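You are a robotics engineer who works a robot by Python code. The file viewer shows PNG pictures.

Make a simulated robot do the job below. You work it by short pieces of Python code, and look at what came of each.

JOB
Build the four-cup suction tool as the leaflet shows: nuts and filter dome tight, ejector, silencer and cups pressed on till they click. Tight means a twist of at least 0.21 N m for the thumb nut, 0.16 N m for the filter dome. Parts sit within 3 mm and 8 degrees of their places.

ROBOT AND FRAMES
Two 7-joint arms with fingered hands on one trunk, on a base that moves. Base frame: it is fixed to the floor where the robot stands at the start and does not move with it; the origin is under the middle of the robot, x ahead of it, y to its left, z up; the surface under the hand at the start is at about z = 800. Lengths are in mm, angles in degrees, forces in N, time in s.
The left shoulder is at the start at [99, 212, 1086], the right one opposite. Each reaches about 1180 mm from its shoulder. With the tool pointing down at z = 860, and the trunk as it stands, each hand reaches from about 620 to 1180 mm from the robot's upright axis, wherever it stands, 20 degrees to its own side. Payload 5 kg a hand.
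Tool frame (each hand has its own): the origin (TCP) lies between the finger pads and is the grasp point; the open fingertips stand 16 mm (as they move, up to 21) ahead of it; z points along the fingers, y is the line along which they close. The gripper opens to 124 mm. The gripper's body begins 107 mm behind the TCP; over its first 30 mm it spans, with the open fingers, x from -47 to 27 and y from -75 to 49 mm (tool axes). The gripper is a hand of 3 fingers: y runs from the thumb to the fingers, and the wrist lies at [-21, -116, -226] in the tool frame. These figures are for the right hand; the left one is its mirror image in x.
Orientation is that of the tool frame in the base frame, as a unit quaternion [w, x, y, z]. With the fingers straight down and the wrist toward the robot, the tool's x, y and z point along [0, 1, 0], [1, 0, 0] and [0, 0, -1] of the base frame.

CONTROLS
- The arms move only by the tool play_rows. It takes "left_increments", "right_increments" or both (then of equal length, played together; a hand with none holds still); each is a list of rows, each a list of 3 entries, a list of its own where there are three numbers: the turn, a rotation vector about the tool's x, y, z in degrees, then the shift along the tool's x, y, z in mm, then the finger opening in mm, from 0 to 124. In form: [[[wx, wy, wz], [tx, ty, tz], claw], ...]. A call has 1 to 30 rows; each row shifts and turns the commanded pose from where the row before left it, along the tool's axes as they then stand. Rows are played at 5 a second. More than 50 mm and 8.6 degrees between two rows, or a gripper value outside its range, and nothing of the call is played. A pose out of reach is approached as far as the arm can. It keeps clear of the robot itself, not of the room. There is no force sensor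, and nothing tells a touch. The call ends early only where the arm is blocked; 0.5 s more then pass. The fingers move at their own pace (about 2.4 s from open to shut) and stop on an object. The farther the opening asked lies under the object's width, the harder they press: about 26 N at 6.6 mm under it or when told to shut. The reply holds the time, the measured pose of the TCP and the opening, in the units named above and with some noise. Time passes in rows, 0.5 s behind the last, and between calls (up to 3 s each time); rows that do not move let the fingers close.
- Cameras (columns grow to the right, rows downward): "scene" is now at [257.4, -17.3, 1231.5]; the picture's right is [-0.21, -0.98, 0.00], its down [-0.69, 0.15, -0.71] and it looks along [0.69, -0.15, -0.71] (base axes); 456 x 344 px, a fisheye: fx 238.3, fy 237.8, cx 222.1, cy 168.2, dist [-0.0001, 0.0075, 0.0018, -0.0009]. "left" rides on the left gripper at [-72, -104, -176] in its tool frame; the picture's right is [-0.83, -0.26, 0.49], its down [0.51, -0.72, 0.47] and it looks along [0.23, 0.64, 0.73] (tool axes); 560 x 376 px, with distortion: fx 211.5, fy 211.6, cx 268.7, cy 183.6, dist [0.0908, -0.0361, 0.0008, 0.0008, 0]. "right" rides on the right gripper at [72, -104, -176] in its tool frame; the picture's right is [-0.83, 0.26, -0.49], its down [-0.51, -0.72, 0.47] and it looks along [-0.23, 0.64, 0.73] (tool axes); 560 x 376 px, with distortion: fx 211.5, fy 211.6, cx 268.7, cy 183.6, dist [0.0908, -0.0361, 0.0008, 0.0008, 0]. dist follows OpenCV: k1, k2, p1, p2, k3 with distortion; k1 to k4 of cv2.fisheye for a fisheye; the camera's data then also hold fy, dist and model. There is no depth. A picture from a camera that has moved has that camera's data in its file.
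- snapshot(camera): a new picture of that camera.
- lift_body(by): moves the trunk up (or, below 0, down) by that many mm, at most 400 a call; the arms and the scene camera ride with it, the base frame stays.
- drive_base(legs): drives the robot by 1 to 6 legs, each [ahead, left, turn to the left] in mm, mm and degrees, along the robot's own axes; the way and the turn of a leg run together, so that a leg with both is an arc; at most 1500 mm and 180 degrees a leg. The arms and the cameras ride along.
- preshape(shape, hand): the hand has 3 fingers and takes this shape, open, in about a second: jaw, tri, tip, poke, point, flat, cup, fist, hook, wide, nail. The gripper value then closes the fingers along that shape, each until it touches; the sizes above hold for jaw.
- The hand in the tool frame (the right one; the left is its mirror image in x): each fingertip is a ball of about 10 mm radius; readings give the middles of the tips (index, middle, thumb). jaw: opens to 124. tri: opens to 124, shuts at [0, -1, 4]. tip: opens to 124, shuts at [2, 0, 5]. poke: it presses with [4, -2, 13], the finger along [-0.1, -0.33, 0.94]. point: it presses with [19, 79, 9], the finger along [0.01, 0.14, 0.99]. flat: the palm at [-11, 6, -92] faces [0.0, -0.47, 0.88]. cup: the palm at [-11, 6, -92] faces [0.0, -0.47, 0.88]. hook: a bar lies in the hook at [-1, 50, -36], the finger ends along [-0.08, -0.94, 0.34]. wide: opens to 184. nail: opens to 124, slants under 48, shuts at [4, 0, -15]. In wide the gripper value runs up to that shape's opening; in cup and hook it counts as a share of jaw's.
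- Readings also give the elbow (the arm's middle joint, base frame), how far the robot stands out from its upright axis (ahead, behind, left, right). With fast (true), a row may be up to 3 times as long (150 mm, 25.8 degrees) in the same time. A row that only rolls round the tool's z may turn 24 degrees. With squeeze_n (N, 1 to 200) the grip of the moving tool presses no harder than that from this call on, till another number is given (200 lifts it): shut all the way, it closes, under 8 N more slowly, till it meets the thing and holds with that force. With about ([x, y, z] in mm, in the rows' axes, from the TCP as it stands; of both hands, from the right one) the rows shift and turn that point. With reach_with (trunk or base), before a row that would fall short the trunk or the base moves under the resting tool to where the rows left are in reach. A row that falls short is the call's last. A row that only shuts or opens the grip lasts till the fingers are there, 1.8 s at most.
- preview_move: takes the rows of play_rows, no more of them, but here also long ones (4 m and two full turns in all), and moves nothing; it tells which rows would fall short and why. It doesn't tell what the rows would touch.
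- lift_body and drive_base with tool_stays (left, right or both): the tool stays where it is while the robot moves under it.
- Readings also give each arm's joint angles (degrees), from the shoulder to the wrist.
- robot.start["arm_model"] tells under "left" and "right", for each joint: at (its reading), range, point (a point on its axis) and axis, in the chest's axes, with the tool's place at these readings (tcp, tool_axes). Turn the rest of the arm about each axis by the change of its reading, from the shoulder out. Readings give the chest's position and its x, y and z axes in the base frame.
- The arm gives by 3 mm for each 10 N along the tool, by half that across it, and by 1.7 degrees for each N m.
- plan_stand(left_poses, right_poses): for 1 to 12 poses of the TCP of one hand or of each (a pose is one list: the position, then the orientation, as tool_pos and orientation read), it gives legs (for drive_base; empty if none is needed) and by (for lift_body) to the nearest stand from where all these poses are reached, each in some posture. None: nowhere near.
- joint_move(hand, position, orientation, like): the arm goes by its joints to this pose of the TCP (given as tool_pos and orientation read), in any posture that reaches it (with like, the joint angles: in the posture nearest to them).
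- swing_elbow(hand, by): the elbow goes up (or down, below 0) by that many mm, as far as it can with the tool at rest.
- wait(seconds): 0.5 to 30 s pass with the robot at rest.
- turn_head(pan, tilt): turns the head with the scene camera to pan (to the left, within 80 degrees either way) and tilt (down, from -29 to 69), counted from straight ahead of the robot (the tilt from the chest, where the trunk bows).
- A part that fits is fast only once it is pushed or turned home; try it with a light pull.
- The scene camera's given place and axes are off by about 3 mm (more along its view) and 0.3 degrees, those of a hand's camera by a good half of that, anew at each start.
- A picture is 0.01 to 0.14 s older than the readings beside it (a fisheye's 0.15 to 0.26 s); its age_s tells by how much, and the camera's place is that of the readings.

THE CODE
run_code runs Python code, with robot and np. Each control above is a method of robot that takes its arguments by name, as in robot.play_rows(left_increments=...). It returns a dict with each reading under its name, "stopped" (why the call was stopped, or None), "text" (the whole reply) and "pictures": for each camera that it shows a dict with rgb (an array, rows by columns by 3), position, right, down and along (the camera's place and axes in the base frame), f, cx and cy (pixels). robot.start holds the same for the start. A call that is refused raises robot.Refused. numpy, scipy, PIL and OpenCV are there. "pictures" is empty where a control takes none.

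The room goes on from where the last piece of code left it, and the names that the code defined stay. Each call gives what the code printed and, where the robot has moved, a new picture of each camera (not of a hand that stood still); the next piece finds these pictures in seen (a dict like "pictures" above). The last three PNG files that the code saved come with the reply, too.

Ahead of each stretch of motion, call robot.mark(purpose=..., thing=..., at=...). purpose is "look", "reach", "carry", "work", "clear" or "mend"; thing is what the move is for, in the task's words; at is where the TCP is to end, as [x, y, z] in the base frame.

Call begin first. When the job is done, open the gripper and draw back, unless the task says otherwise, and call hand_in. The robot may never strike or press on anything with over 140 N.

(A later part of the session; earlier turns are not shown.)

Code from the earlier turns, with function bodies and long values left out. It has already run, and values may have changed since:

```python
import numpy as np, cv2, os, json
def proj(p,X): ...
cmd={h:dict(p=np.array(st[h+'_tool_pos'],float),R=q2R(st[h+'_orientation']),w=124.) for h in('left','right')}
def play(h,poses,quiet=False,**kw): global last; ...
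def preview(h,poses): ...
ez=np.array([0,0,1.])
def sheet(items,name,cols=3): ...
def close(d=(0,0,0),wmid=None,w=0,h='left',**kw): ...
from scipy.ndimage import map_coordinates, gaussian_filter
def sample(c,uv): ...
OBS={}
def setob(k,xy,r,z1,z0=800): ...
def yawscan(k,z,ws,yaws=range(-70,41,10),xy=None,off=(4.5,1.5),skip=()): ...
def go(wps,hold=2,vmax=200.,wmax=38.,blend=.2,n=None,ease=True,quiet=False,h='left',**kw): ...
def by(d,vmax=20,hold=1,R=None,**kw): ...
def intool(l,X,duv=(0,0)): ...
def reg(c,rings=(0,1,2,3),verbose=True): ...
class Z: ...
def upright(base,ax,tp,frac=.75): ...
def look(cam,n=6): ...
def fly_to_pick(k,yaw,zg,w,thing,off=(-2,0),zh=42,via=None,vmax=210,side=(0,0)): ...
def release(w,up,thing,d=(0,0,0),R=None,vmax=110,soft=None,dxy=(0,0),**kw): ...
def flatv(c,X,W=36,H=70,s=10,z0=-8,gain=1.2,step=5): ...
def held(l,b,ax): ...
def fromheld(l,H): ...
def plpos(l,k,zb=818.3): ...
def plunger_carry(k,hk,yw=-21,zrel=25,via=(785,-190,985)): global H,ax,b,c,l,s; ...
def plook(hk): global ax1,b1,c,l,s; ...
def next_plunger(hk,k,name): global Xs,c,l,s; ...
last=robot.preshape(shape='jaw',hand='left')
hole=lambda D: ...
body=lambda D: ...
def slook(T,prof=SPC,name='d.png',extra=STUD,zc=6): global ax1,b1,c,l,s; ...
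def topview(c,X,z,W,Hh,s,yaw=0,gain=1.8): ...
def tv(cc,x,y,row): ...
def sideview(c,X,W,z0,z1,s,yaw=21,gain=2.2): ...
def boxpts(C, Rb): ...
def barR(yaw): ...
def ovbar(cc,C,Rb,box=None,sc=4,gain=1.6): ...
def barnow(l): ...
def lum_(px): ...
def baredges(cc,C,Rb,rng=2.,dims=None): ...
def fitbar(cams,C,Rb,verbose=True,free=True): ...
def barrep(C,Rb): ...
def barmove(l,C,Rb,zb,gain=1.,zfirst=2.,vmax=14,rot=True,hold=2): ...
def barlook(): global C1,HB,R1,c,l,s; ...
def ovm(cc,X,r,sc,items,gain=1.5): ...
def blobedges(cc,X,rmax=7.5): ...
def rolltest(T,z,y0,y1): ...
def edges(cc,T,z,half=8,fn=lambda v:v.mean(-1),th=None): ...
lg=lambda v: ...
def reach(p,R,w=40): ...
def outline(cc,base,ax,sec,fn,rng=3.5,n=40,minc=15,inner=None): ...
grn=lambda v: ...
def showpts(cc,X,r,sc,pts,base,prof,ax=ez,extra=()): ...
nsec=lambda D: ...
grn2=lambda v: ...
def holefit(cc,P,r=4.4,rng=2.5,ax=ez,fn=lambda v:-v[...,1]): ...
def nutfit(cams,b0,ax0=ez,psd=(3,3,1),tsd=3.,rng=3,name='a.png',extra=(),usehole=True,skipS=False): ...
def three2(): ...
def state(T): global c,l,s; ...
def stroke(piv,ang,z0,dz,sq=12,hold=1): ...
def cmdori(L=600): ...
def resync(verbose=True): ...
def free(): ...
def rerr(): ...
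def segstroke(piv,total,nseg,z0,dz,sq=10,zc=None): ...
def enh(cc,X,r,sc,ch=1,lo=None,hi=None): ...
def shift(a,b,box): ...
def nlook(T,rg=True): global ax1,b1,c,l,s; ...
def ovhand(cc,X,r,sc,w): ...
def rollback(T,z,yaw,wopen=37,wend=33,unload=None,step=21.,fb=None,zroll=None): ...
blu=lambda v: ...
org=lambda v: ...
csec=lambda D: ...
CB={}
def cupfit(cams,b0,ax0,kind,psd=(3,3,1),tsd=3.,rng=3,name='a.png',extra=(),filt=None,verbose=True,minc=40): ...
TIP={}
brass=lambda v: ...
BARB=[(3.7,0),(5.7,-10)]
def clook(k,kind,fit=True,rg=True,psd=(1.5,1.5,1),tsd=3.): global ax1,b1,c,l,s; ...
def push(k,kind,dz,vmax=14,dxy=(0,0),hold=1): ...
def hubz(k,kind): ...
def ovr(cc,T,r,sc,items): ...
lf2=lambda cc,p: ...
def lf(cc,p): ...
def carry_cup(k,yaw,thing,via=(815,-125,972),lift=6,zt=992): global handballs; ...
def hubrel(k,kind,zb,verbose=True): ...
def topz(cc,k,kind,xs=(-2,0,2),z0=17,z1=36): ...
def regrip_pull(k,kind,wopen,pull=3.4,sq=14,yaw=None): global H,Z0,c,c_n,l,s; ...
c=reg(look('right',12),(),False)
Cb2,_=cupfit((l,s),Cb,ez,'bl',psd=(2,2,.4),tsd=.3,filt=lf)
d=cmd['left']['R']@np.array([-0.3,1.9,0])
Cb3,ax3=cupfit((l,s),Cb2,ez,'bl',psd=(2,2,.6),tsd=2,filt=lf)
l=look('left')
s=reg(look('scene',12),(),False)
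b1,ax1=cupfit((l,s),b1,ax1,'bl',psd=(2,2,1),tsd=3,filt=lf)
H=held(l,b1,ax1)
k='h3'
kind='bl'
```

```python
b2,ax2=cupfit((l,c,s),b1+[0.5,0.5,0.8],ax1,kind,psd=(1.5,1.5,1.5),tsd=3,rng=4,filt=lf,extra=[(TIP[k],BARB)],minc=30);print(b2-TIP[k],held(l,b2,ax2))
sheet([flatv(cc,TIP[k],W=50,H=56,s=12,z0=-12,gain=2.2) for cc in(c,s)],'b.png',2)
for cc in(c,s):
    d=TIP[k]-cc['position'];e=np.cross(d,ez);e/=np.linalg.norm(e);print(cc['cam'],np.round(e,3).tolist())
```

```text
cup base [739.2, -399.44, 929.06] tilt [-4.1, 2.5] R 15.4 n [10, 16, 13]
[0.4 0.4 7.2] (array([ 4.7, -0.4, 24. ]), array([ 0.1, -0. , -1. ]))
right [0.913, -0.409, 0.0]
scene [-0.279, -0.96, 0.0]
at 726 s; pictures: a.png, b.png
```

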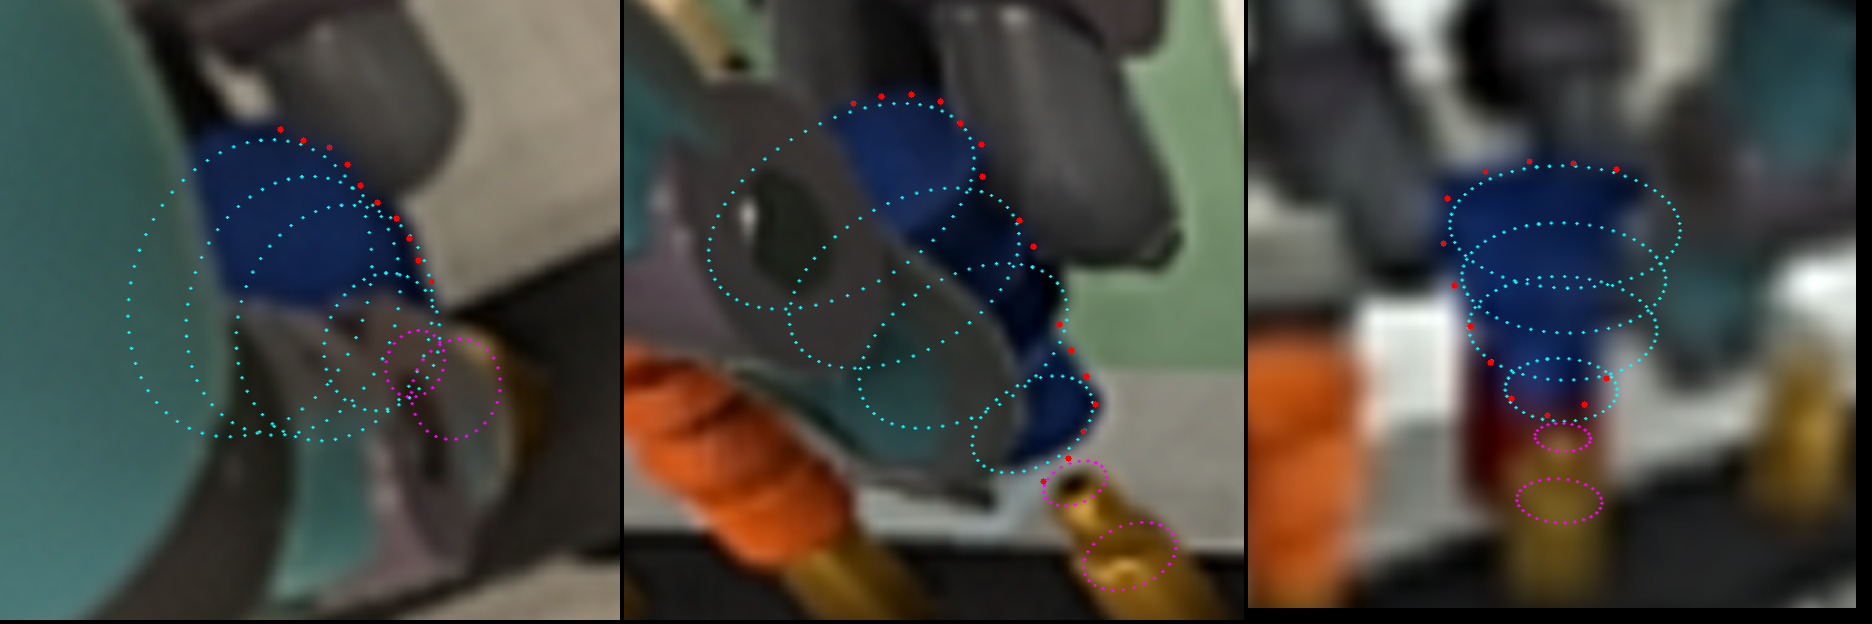

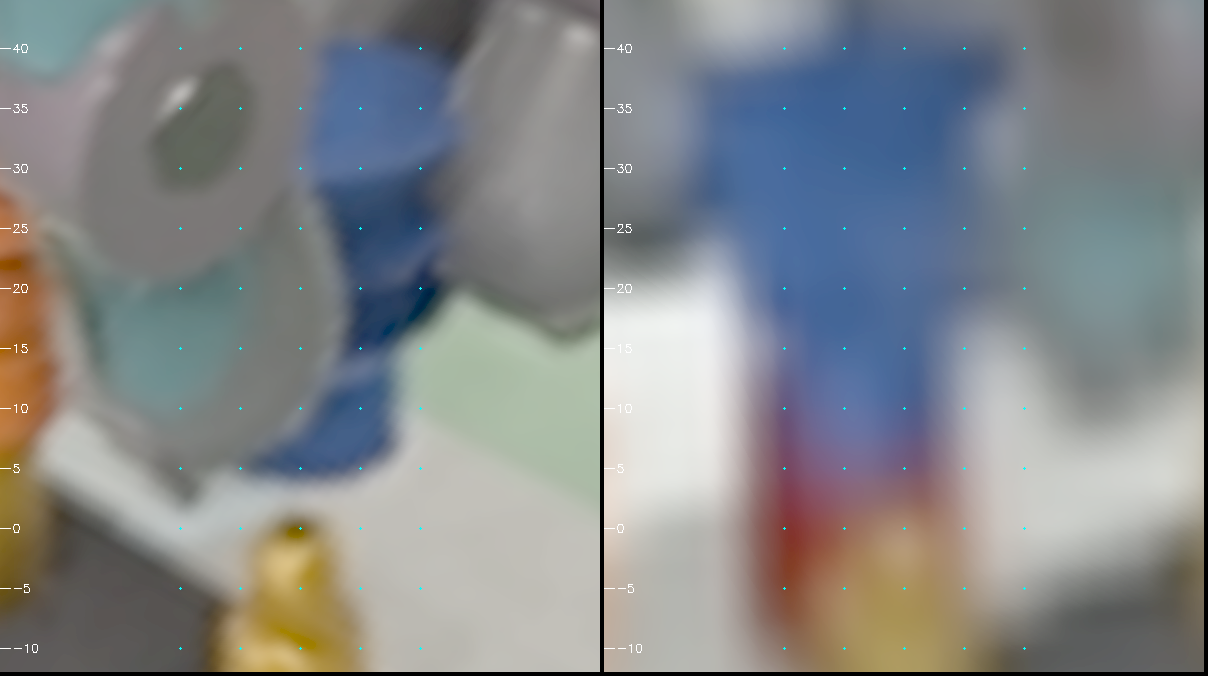

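```python
axe=np.r_[np.radians([-3.0,1.7]),1.];axe/=np.linalg.norm(axe);be=TIP[k]+[1.1,1.2,7.2]
H=held(l,be,axe)
p,R=upright(be,axe,l['tp'],.85)
go([(p+[-1.3,-0.8,-5.0],R)],vmax=14,hold=1)
clook(k,kind);hubrel(k,kind,(b1-TIP[k])[2])
sheet([flatv(cc,TIP[k],W=50,H=62,s=12,z0=-22,gain=2.0) for cc in(c,s)],'b.png',2)
```

```text
t=727.3 rows 5 pos [ 742.  -405.   948.6] read-cmd [ 1.   0.5 -0.4] rot [-0.15, 0.16, 0.25] w 18.1 None J [148, 5, -104, 90, 79, -92, 108]
tcp [740.74, -404.94, 948.61] tcp-cmd [-0.2  0.5 -0.4]
reg shift [ 0.3  0.2 -0.3]
rigid [-0.58, 0.54, 2.6] tilt [-0.5  0.7] 18.1 [[-8.6, 13.1, 3.6], [15.0, 20.9, 4.6], [-1.9, -19.5, 3.1]]
cup base [738.32, -399.65, 924.42] tilt [-0.9, 1.8] R 14.9 n [10, 10, 13]
fit [-0.47, 0.21, 2.61] [ 4.8  0.5 24.1]
[('right', -2.5, 18.6, -0.47, 11.6), ('scene', -0.27, 14.4, -0.32, 11.0)] hub rel [-2.12, 0.69]
at 727 s; pictures: scene, left, a.png, b.png
```

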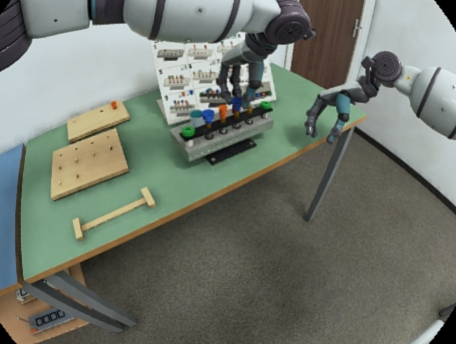

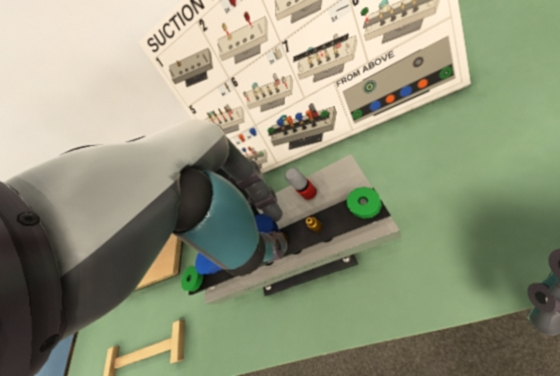

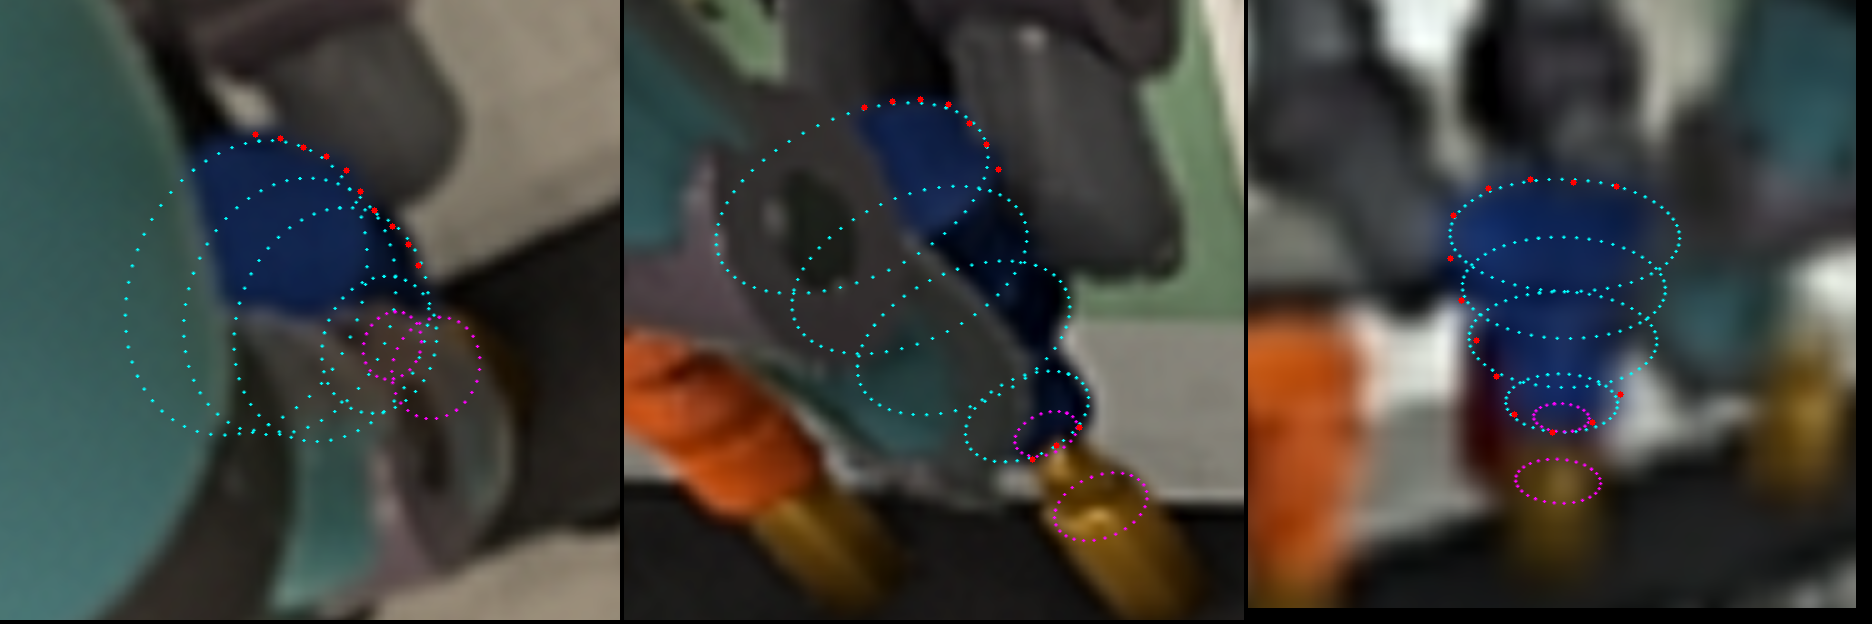

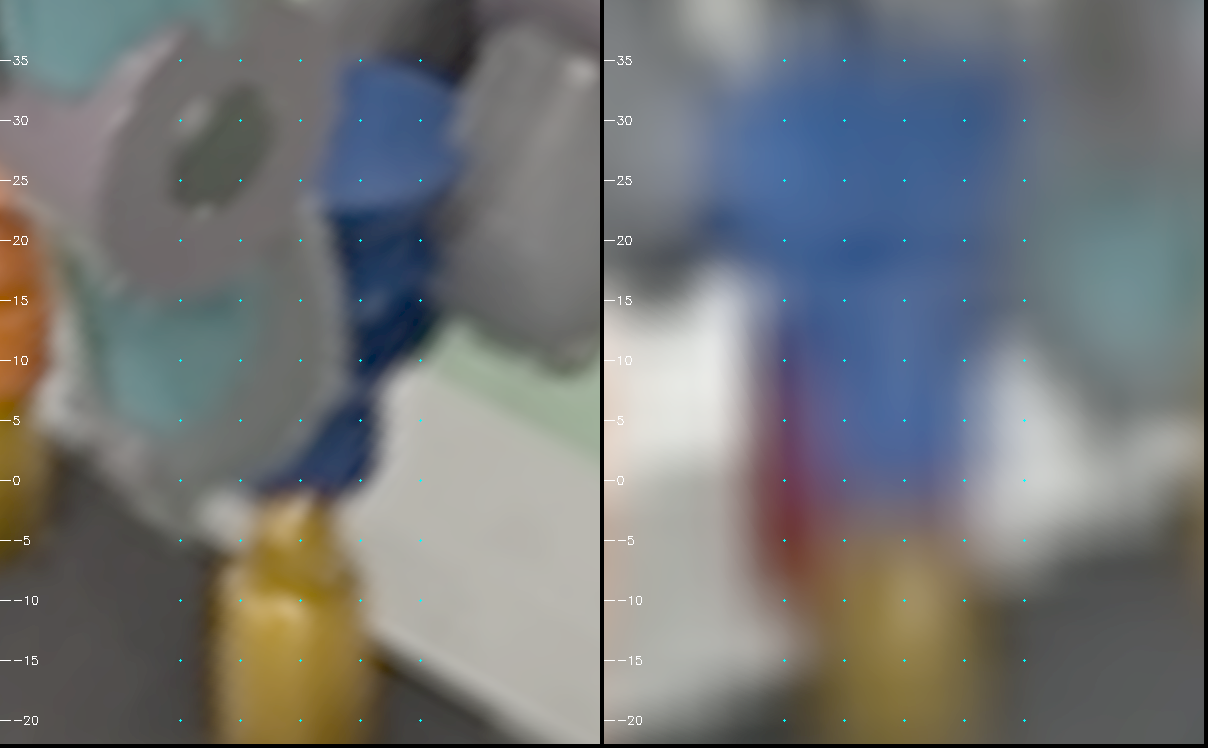

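```python
H=held(l,b1,ax1);Z0=(l['tp'][0]-cmd['left']['p'])[2];print(Z0)
robot.mark(purpose='work',thing='blue cup',at=[741,-405,938])
F=push(k,kind,11,vmax=16,dxy=(0.2,0.0));print('hub z',hubz(k,kind))
sheet([flatv(cc,TIP[k],W=50,H=62,s=12,z0=-26,gain=2.0) for cc in(c,s)],'b.png',2)
```

```text
-0.6865548671949
t=728.9 rows 7 pos [ 740.  -404.2  945.8] read-cmd [-1.2  1.3  7.8] rot [-0.3, -0.29, 0.09] w 18.2 None J [147, 5, -104, 90, 78, -92, 109]
tcp [739.44, -404.13, 946.08] tcp-cmd [-1.7  1.3  8.1]
reg shift [ 0.8  0.1 -0.7]
rigid [-1.14, 0.84, -0.36] tilt [-1.3  2. ] 18.2 [[-8.6, 13.1, 3.6], [14.3, 20.1, 3.9], [-1.9, -19.5, 3.1]]
FORCE 26.9 cmd base -8.4
hub z -0.6
at 729 s; pictures: scene, b.png
```

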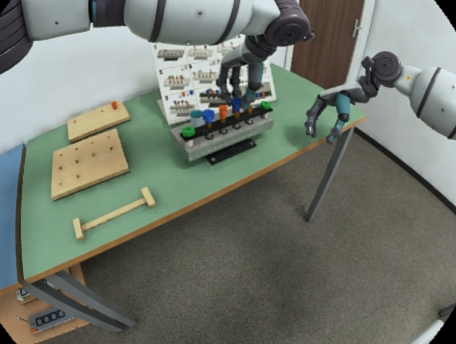

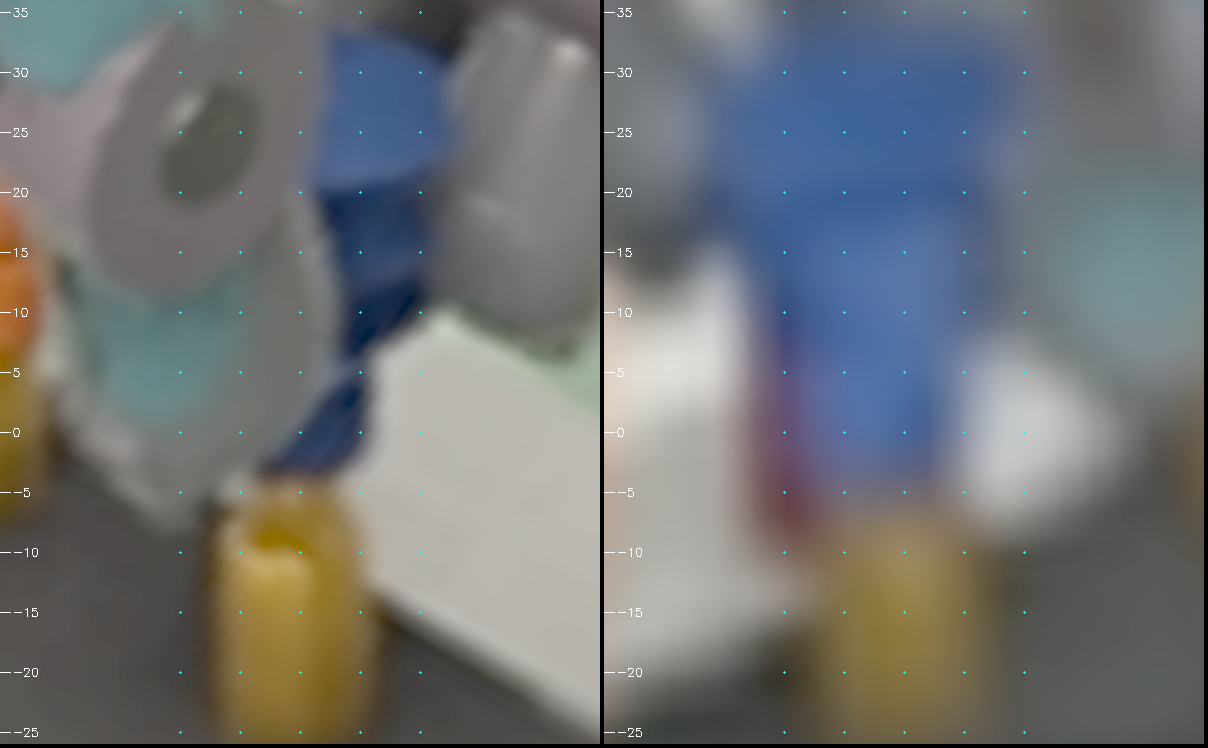

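```python
robot.mark(purpose='mend',thing='blue cup',at=[741,-406,938])
p0=cmd['left']['p'].copy()
go([(p0+[0,0,6.5],None),(p0+[0.4,-1.3,7.2],None)],vmax=14,blend=.05,hold=1)
clook(k,kind,fit=False);print('F',((l['tp'][0]-cmd['left']['p'])[2]-Z0)/.3,'hub z',hubz(k,kind))
sheet([flatv(cc,TIP[k],W=50,H=62,s=12,z0=-26,gain=2.0) for cc in(c,s)],'b.png',2)
```

```text
t=730.2 rows 6 pos [ 740.7 -405.7  945.7] read-cmd [-0.9  1.1  0.5] rot [-0.27, -0.03, 0.15] w 18.5 None J [147, 5, -104, 90, 78, -92, 109]
tcp [739.63, -405.1, 946.15] tcp-cmd [-1.9  1.7  1. ]
reg shift [ 0.5 -0.3 -0.3]
rigid [-1.36, -0.56, 0.16] tilt [-1.   1.9] 18.5 [[-8.6, 13.1, 3.6], [15.0, 19.4, 5.1], [-1.9, -19.5, 3.1]]
F 4.569349309085737 hub z -0.84
at 730 s; pictures: scene, b.png
```

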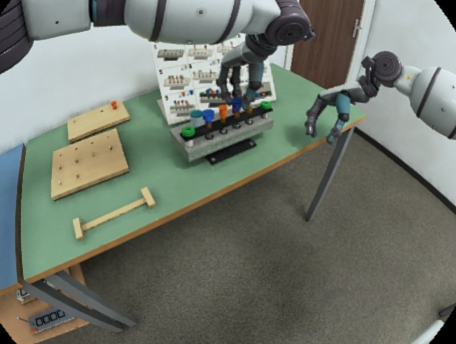

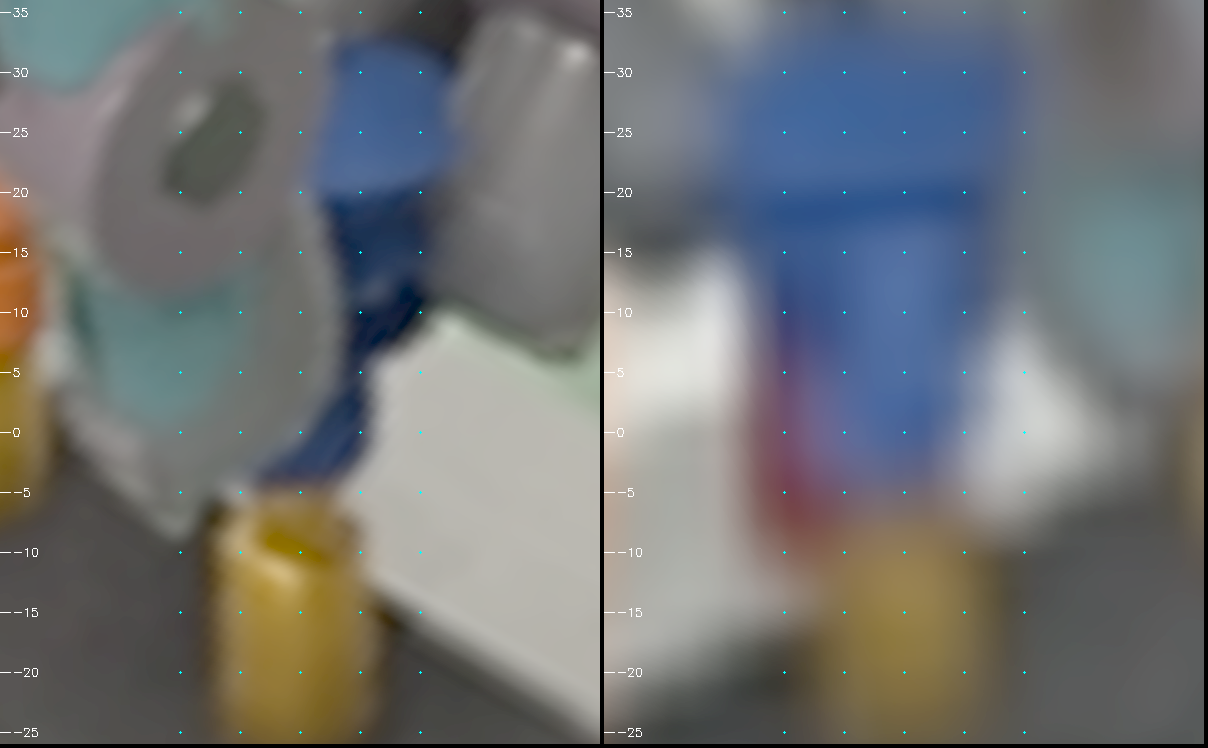

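```python
p0=cmd['left']['p'].copy()
go([(p0+[0.7,-0.2,1.5],None)],vmax=8,hold=1)
clook(k,kind,fit=True);print('F',((l['tp'][0]-cmd['left']['p'])[2]-Z0)/.3,'hub z',hubz(k,kind))
sheet([flatv(cc,TIP[k],W=50,H=62,s=12,z0=-26,gain=2.0) for cc in(c,s)],'b.png',2)
def redge(cc,T,z,lo=2,hi=11):
    d=np.array(T)-cc['position'];d[2]=0;d/=np.linalg.norm(d);e=np.array([d[1],-d[0],0])
    xs=np.arange(lo,hi,.05);v=np.mean([(sample(cc,proj(cc,T+ez*(z+dz)+xs[:,None]*e))[...,0]) for dz in(-.7,0,.7)],0)
    g=np.gradient(gaussian_filter(v,5));kk=g.argmax();return round(float(xs[kk]),2)
print([(cc['cam'],[redge(cc,TIP[k],z) for z in (0,2,4)]) for cc in (c,s)]);hubrel(k,kind,0)
```

```text
t=731.2 rows 4 pos [ 742.1 -406.5  945.3] read-cmd [-0.2  0.5 -1.4] rot [-0.27, -0.03, 0.09] w 18.3 None J [147, 5, -104, 90, 78, -92, 108]
tcp [741.45, -406.02, 945.06] tcp-cmd [-0.8  0.9 -1.6]
reg shift [0.1 0.3 0.2]
rigid [0.06, -0.82, -0.44] tilt [-0.9  1.8] 18.3 [[-8.6, 13.1, 3.6], [15.0, 19.4, 5.1], [-1.9, -19.5, 3.1]]
cup base [738.93, -400.76, 920.91] tilt [-1.6, 1.3] R 15.0 n [9, 9, 13]
fit [0.15, -0.9, -0.9] [ 4.7  0.6 24.5]
F -2.464765257642133 hub z -1.87
[('right', [7.95, 7.95, 8.5]), ('scene', [7.8, 7.9, 7.85])]
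[('right', -1.46, 18.2, -0.36, 11.9), ('scene', -0.46, 12.7, -0.12, 11.5)] hub rel [-1.05, 0.7]
at 731 s; pictures: scene, a.png, b.png
```

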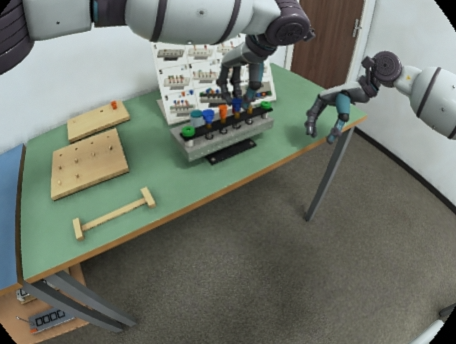

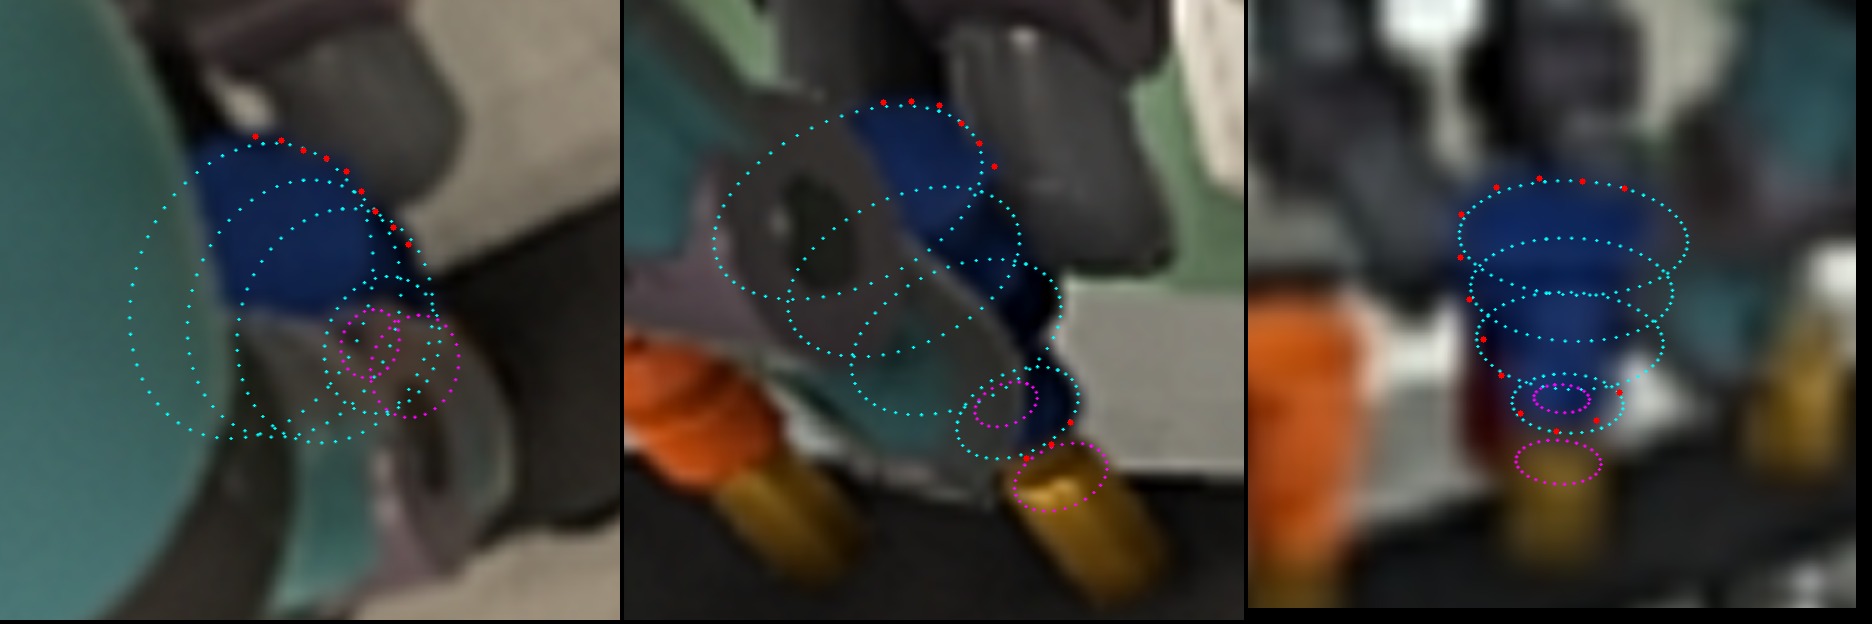

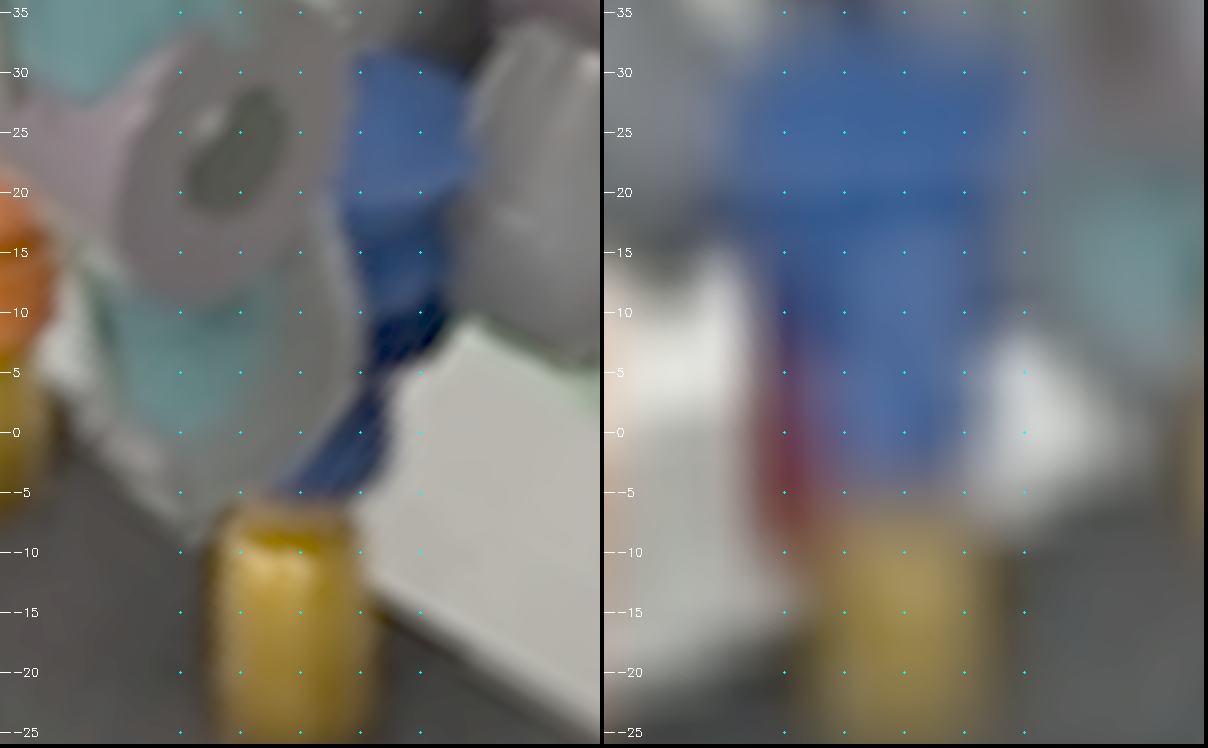

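```python
H=held(l,b1,ax1)
robot.mark(purpose='work',thing='blue cup',at=[741,-406,938])
F=push(k,kind,8.5,vmax=14,dxy=(0.0,0.2));print('hub z',hubz(k,kind))
sheet([flatv(cc,TIP[k],W=50,H=62,s=12,z0=-26,gain=2.0) for cc in(c,s)],'b.png',2)
```

```text
t=732.7 rows 7 pos [ 742.3 -406.5  938.6] read-cmd [0.  0.3 0.4] rot [-0.12, 0.01, -0.01] w 18.3 None J [147, 4, -105, 90, 78, -91, 109]
tcp [741.4, -405.89, 938.8] tcp-cmd [-0.9  0.9  0.6]
reg shift [0.4 0.2 0.4]
rigid [0.47, -0.85, -6.92] tilt [-1.7  1.3] 18.3 [[-9.3, 12.0, 4.4], [14.8, 19.6, 4.2], [-1.9, -19.5, 3.1]]
FORCE 5.8 cmd base -8.7
hub z -7.52
at 733 s; pictures: scene, left, b.png
```

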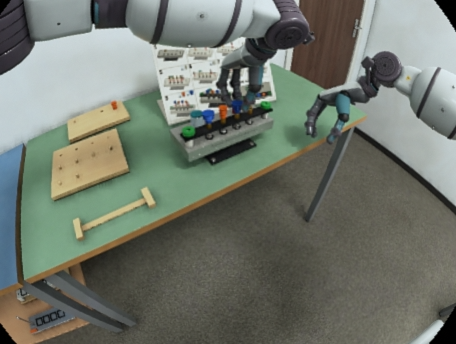

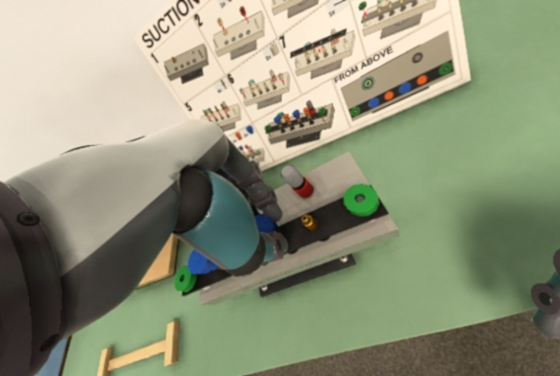

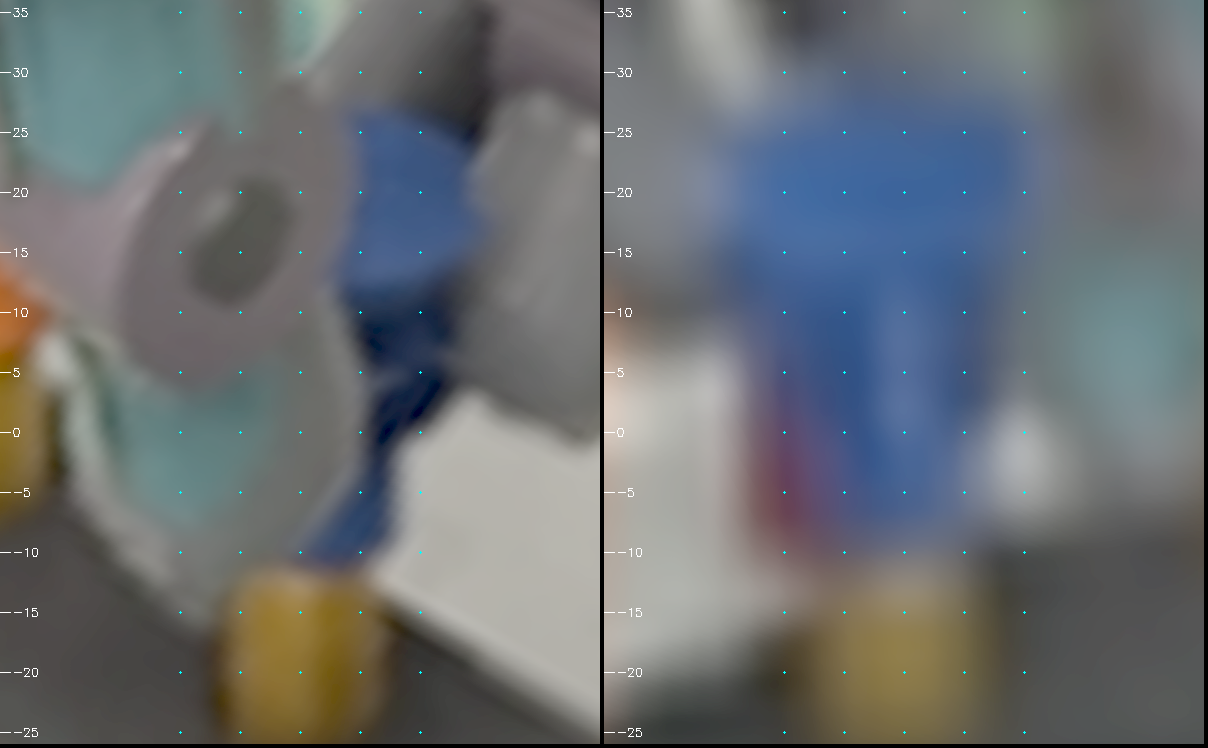

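```python
by((0.2,0.3,-10.5),vmax=16,hold=1,squeeze_n=25)
clook(k,kind,fit=False);print('F',((l['tp'][0]-cmd['left']['p'])[2]-Z0)/.3,'hub z',hubz(k,kind))
sheet([flatv(cc,TIP[k],W=50,H=62,s=12,z0=-26,gain=2.0) for cc in(c,s)],'b.png',2)
```

```text
t=734.2 rows 7 pos [ 741.9 -406.3  938.8] read-cmd [-0.6  0.2 11.1] rot [-0.26, -0.44, 0.09] w 19.1 None J [147, 4, -105, 90, 78, -91, 109]
tcp [741.48, -405.08, 938.16] tcp-cmd [-1.   1.4 10.5]
reg shift [ 0.3 -0.  -0.2]
rigid [0.53, -0.34, -8.24] tilt [-2.   1.4] 19.1 [[-8.5, 12.1, 2.6], [16.6, 20.2, 3.7], [-1.9, -19.5, 3.1]]
F 36.492517627664256 hub z -7.35
at 734 s; pictures: scene, b.png
```

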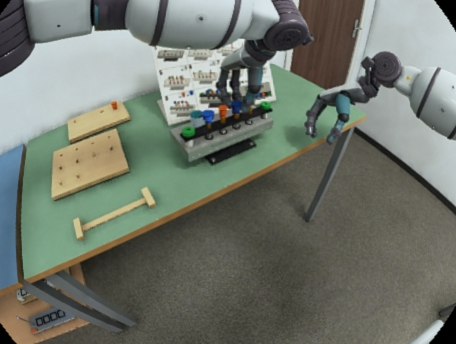

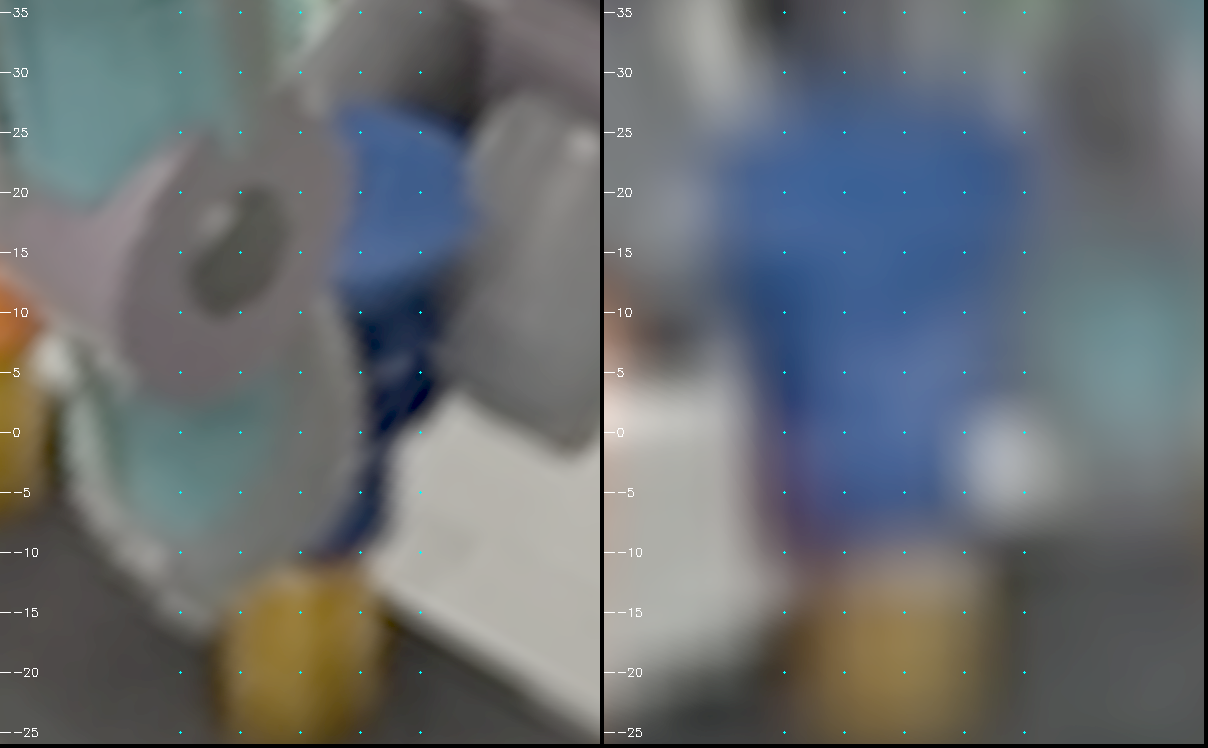

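```python
p0=cmd['left']['p'].copy();R=cmd['left']['R'];c_f=c
poses=[(p0+[0,0,-1.5],R,0),(p0+[0,0,-1.5],R,0)]+[(p0+[-.3*f,-0.3*f,z],R,0) for f,z in((.1,1),(.4,5),(.7,9),(1,11.6),(1,13.0),(1,13.5),(1,13.5))]
assert 'every row is in reach' in preview('left',poses)
play('left',poses,quiet=True)
clook(k,kind,fit=False);print('F',((l['tp'][0]-cmd['left']['p'])[2]-Z0)/.3,'hub z',hubz(k,kind),cmd['left']['p'])
c_n=c;tz0=l['tp'][0][2]
sheet([flatv(cc,TIP[k],W=40,H=62,s=12,z0=-26,gain=2.0) for cc in(c_f,c,s)],'b.png',3)
```

```text
tcp [741.9, -404.85, 939.6] tcp-cmd [-0.3  1.9 -1.6]
reg shift [-0.  -0.5 -0.2]
rigid [0.44, -0.53, -6.79] tilt [-1.6  1.2] 18.1 [[-8.5, 12.1, 2.6], [15.8, 21.4, 5.0], [0.0, -19.6, 3.1]]
F -3.7791411302172646 hub z -6.28 [ 742.2 -406.8  941.2]
at 736 s; pictures: scene, b.png
```

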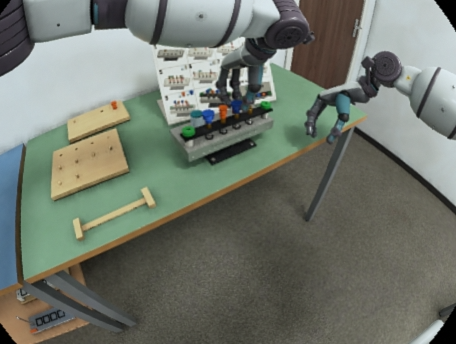

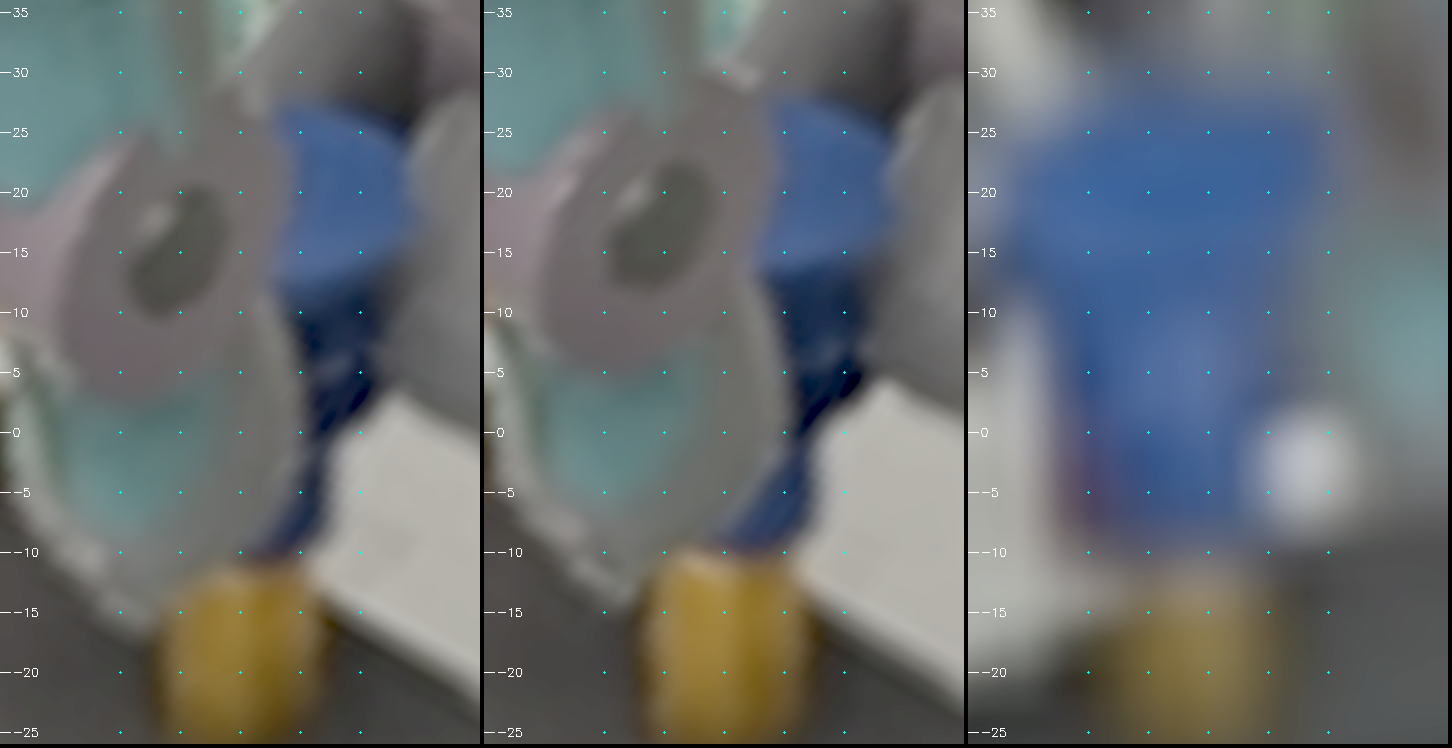

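```python
by((0,0.2,1.3),vmax=5,hold=1)
clook(k,kind,fit=False);print('hand rose',l['tp'][0][2]-tz0,'F',((l['tp'][0]-cmd['left']['p'])[2]-Z0)/.3,'hub z',hubz(k,kind),cmd['left']['p'])
sheet([flatv(cc,TIP[k],W=40,H=62,s=12,z0=-26,gain=2.0) for cc in(c_f,c_n,c)],'b.png',3)
```

```text
t=737.0 rows 4 pos [ 743.1 -405.9  939.7] read-cmd [ 0.9  0.7 -2.8] rot [-0.12, 0.01, 0.09] w 17.8 None J [147, 4, -104, 90, 78, -91, 109]
tcp [742.0, -405.04, 939.76] tcp-cmd [-0.1  1.5 -2.7]
reg shift [-0.1 -0.4 -0.3]
rigid [0.54, -0.59, -6.73] tilt [-1.6  1.2] 17.8 [[-8.5, 12.1, 2.6], [15.8, 21.4, 5.0], [0.0, -19.6, 3.1]]
hand rose 0.058085402099550265 F -7.9188564565519455 hub z -6.28 [ 742.2 -406.6  942.5]
at 737 s; pictures: scene, b.png
```

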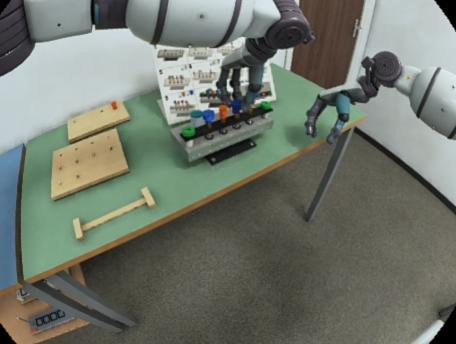

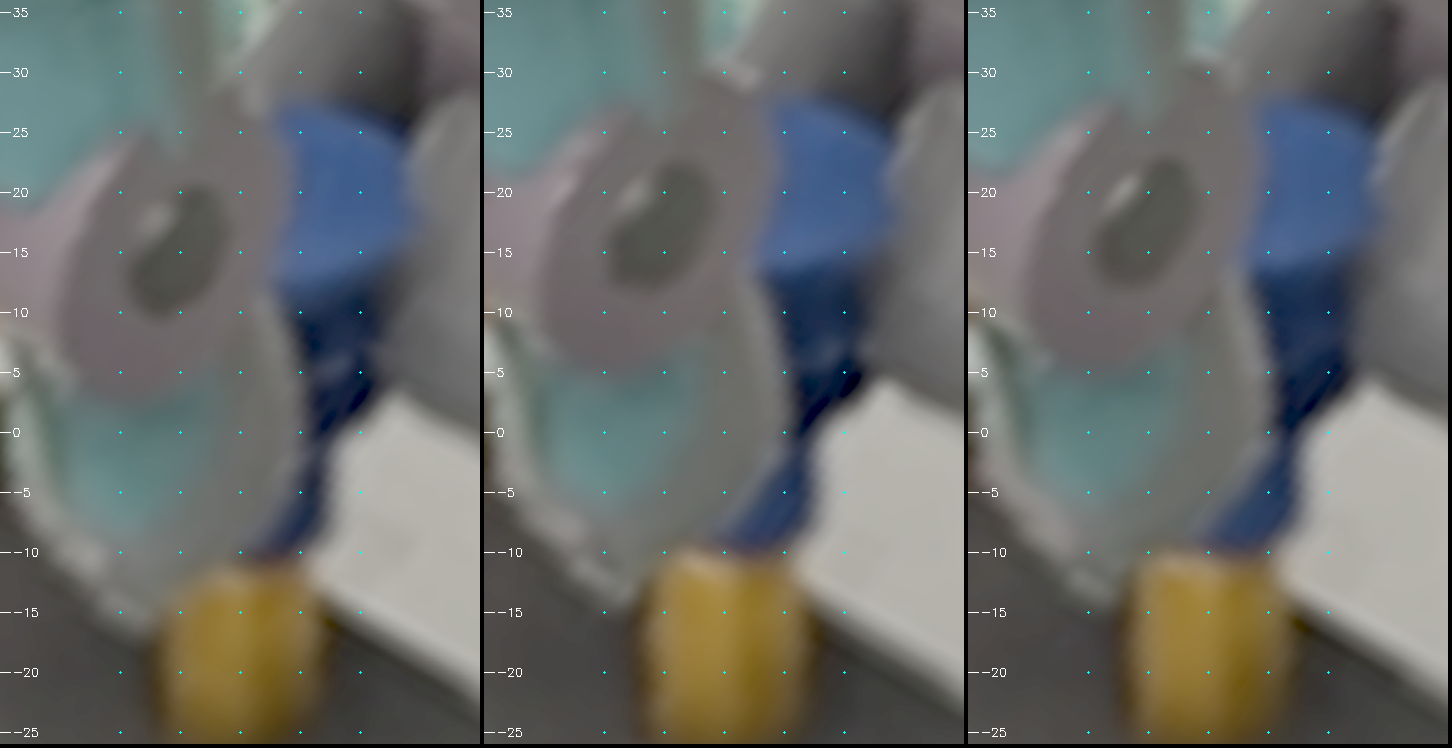

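```python
setob('c3',TIP['h3'],15,941.5);del OBS['h3t']
yawscan('h4',945,(14,28),yaws=range(0,56,5),xy=TIP['h4'],off=(3.6,0),skip=('h4t',))
release(34,32,'blue cup',d=(0,0,-3.0),soft=[23])
c=reg(look('right',12),(),False);print('hub z after release',hubz('h3','bl'))
sheet([flatv(c,TIP['h3'],W=100,H=70,s=10,z0=-28,gain=1.5)],'b.png',1)
fly_to_pick('orR',-15,849.0,36,'orange cup',off=(3.6,0),zh=42,via=(835,-135,988))
l=look('left');s=reg(look('scene',12),(),False)
Cb,_=cupfit((l,s),np.r_[CB['orR'][:2],818.],ez,'or',psd=(3,3,.5),tsd=.3);print(intool(l,Cb+[0,0,26.7]))
```

```text
h4 [(0, 16.9, 'c3'), (5, 15.1, 'c3'), (10, 13.4, 'c3'), (15, 11.6, 'c3'), (20, 9.8, 'c3'), (25, 8.0, 'c3'), (30, 6.2, 'c3'), (35, 4.5, 'c3'), (40, 2.9, 'c3'), (45, 1.4, 'c3'), (50, -0.3, 'c3'), (55, -2.2, 'c3')]
released t 739.6 [ 742.7 -406.   968.9] 35.8 None
hub z after release -7.29
path clearance (17.6, 'c3', [745.0, -397.0, 971.0])
t=743.2 rows 18 pos [1033.6  -17.2  891.4] read-cmd [-1.6  2.1  0.7] rot [-0.03, 0.41, 0.46] w 34.3 None J [132, 29, -98, 54, 90, -52, 12]
cup base [1035.43, -15.17, 817.77] tilt [0.1, -0.1] R 11.0 n [33, 18]
[ 2.3  1.4 47.3]
at 743 s; pictures: scene, left, b.png, a.png
```

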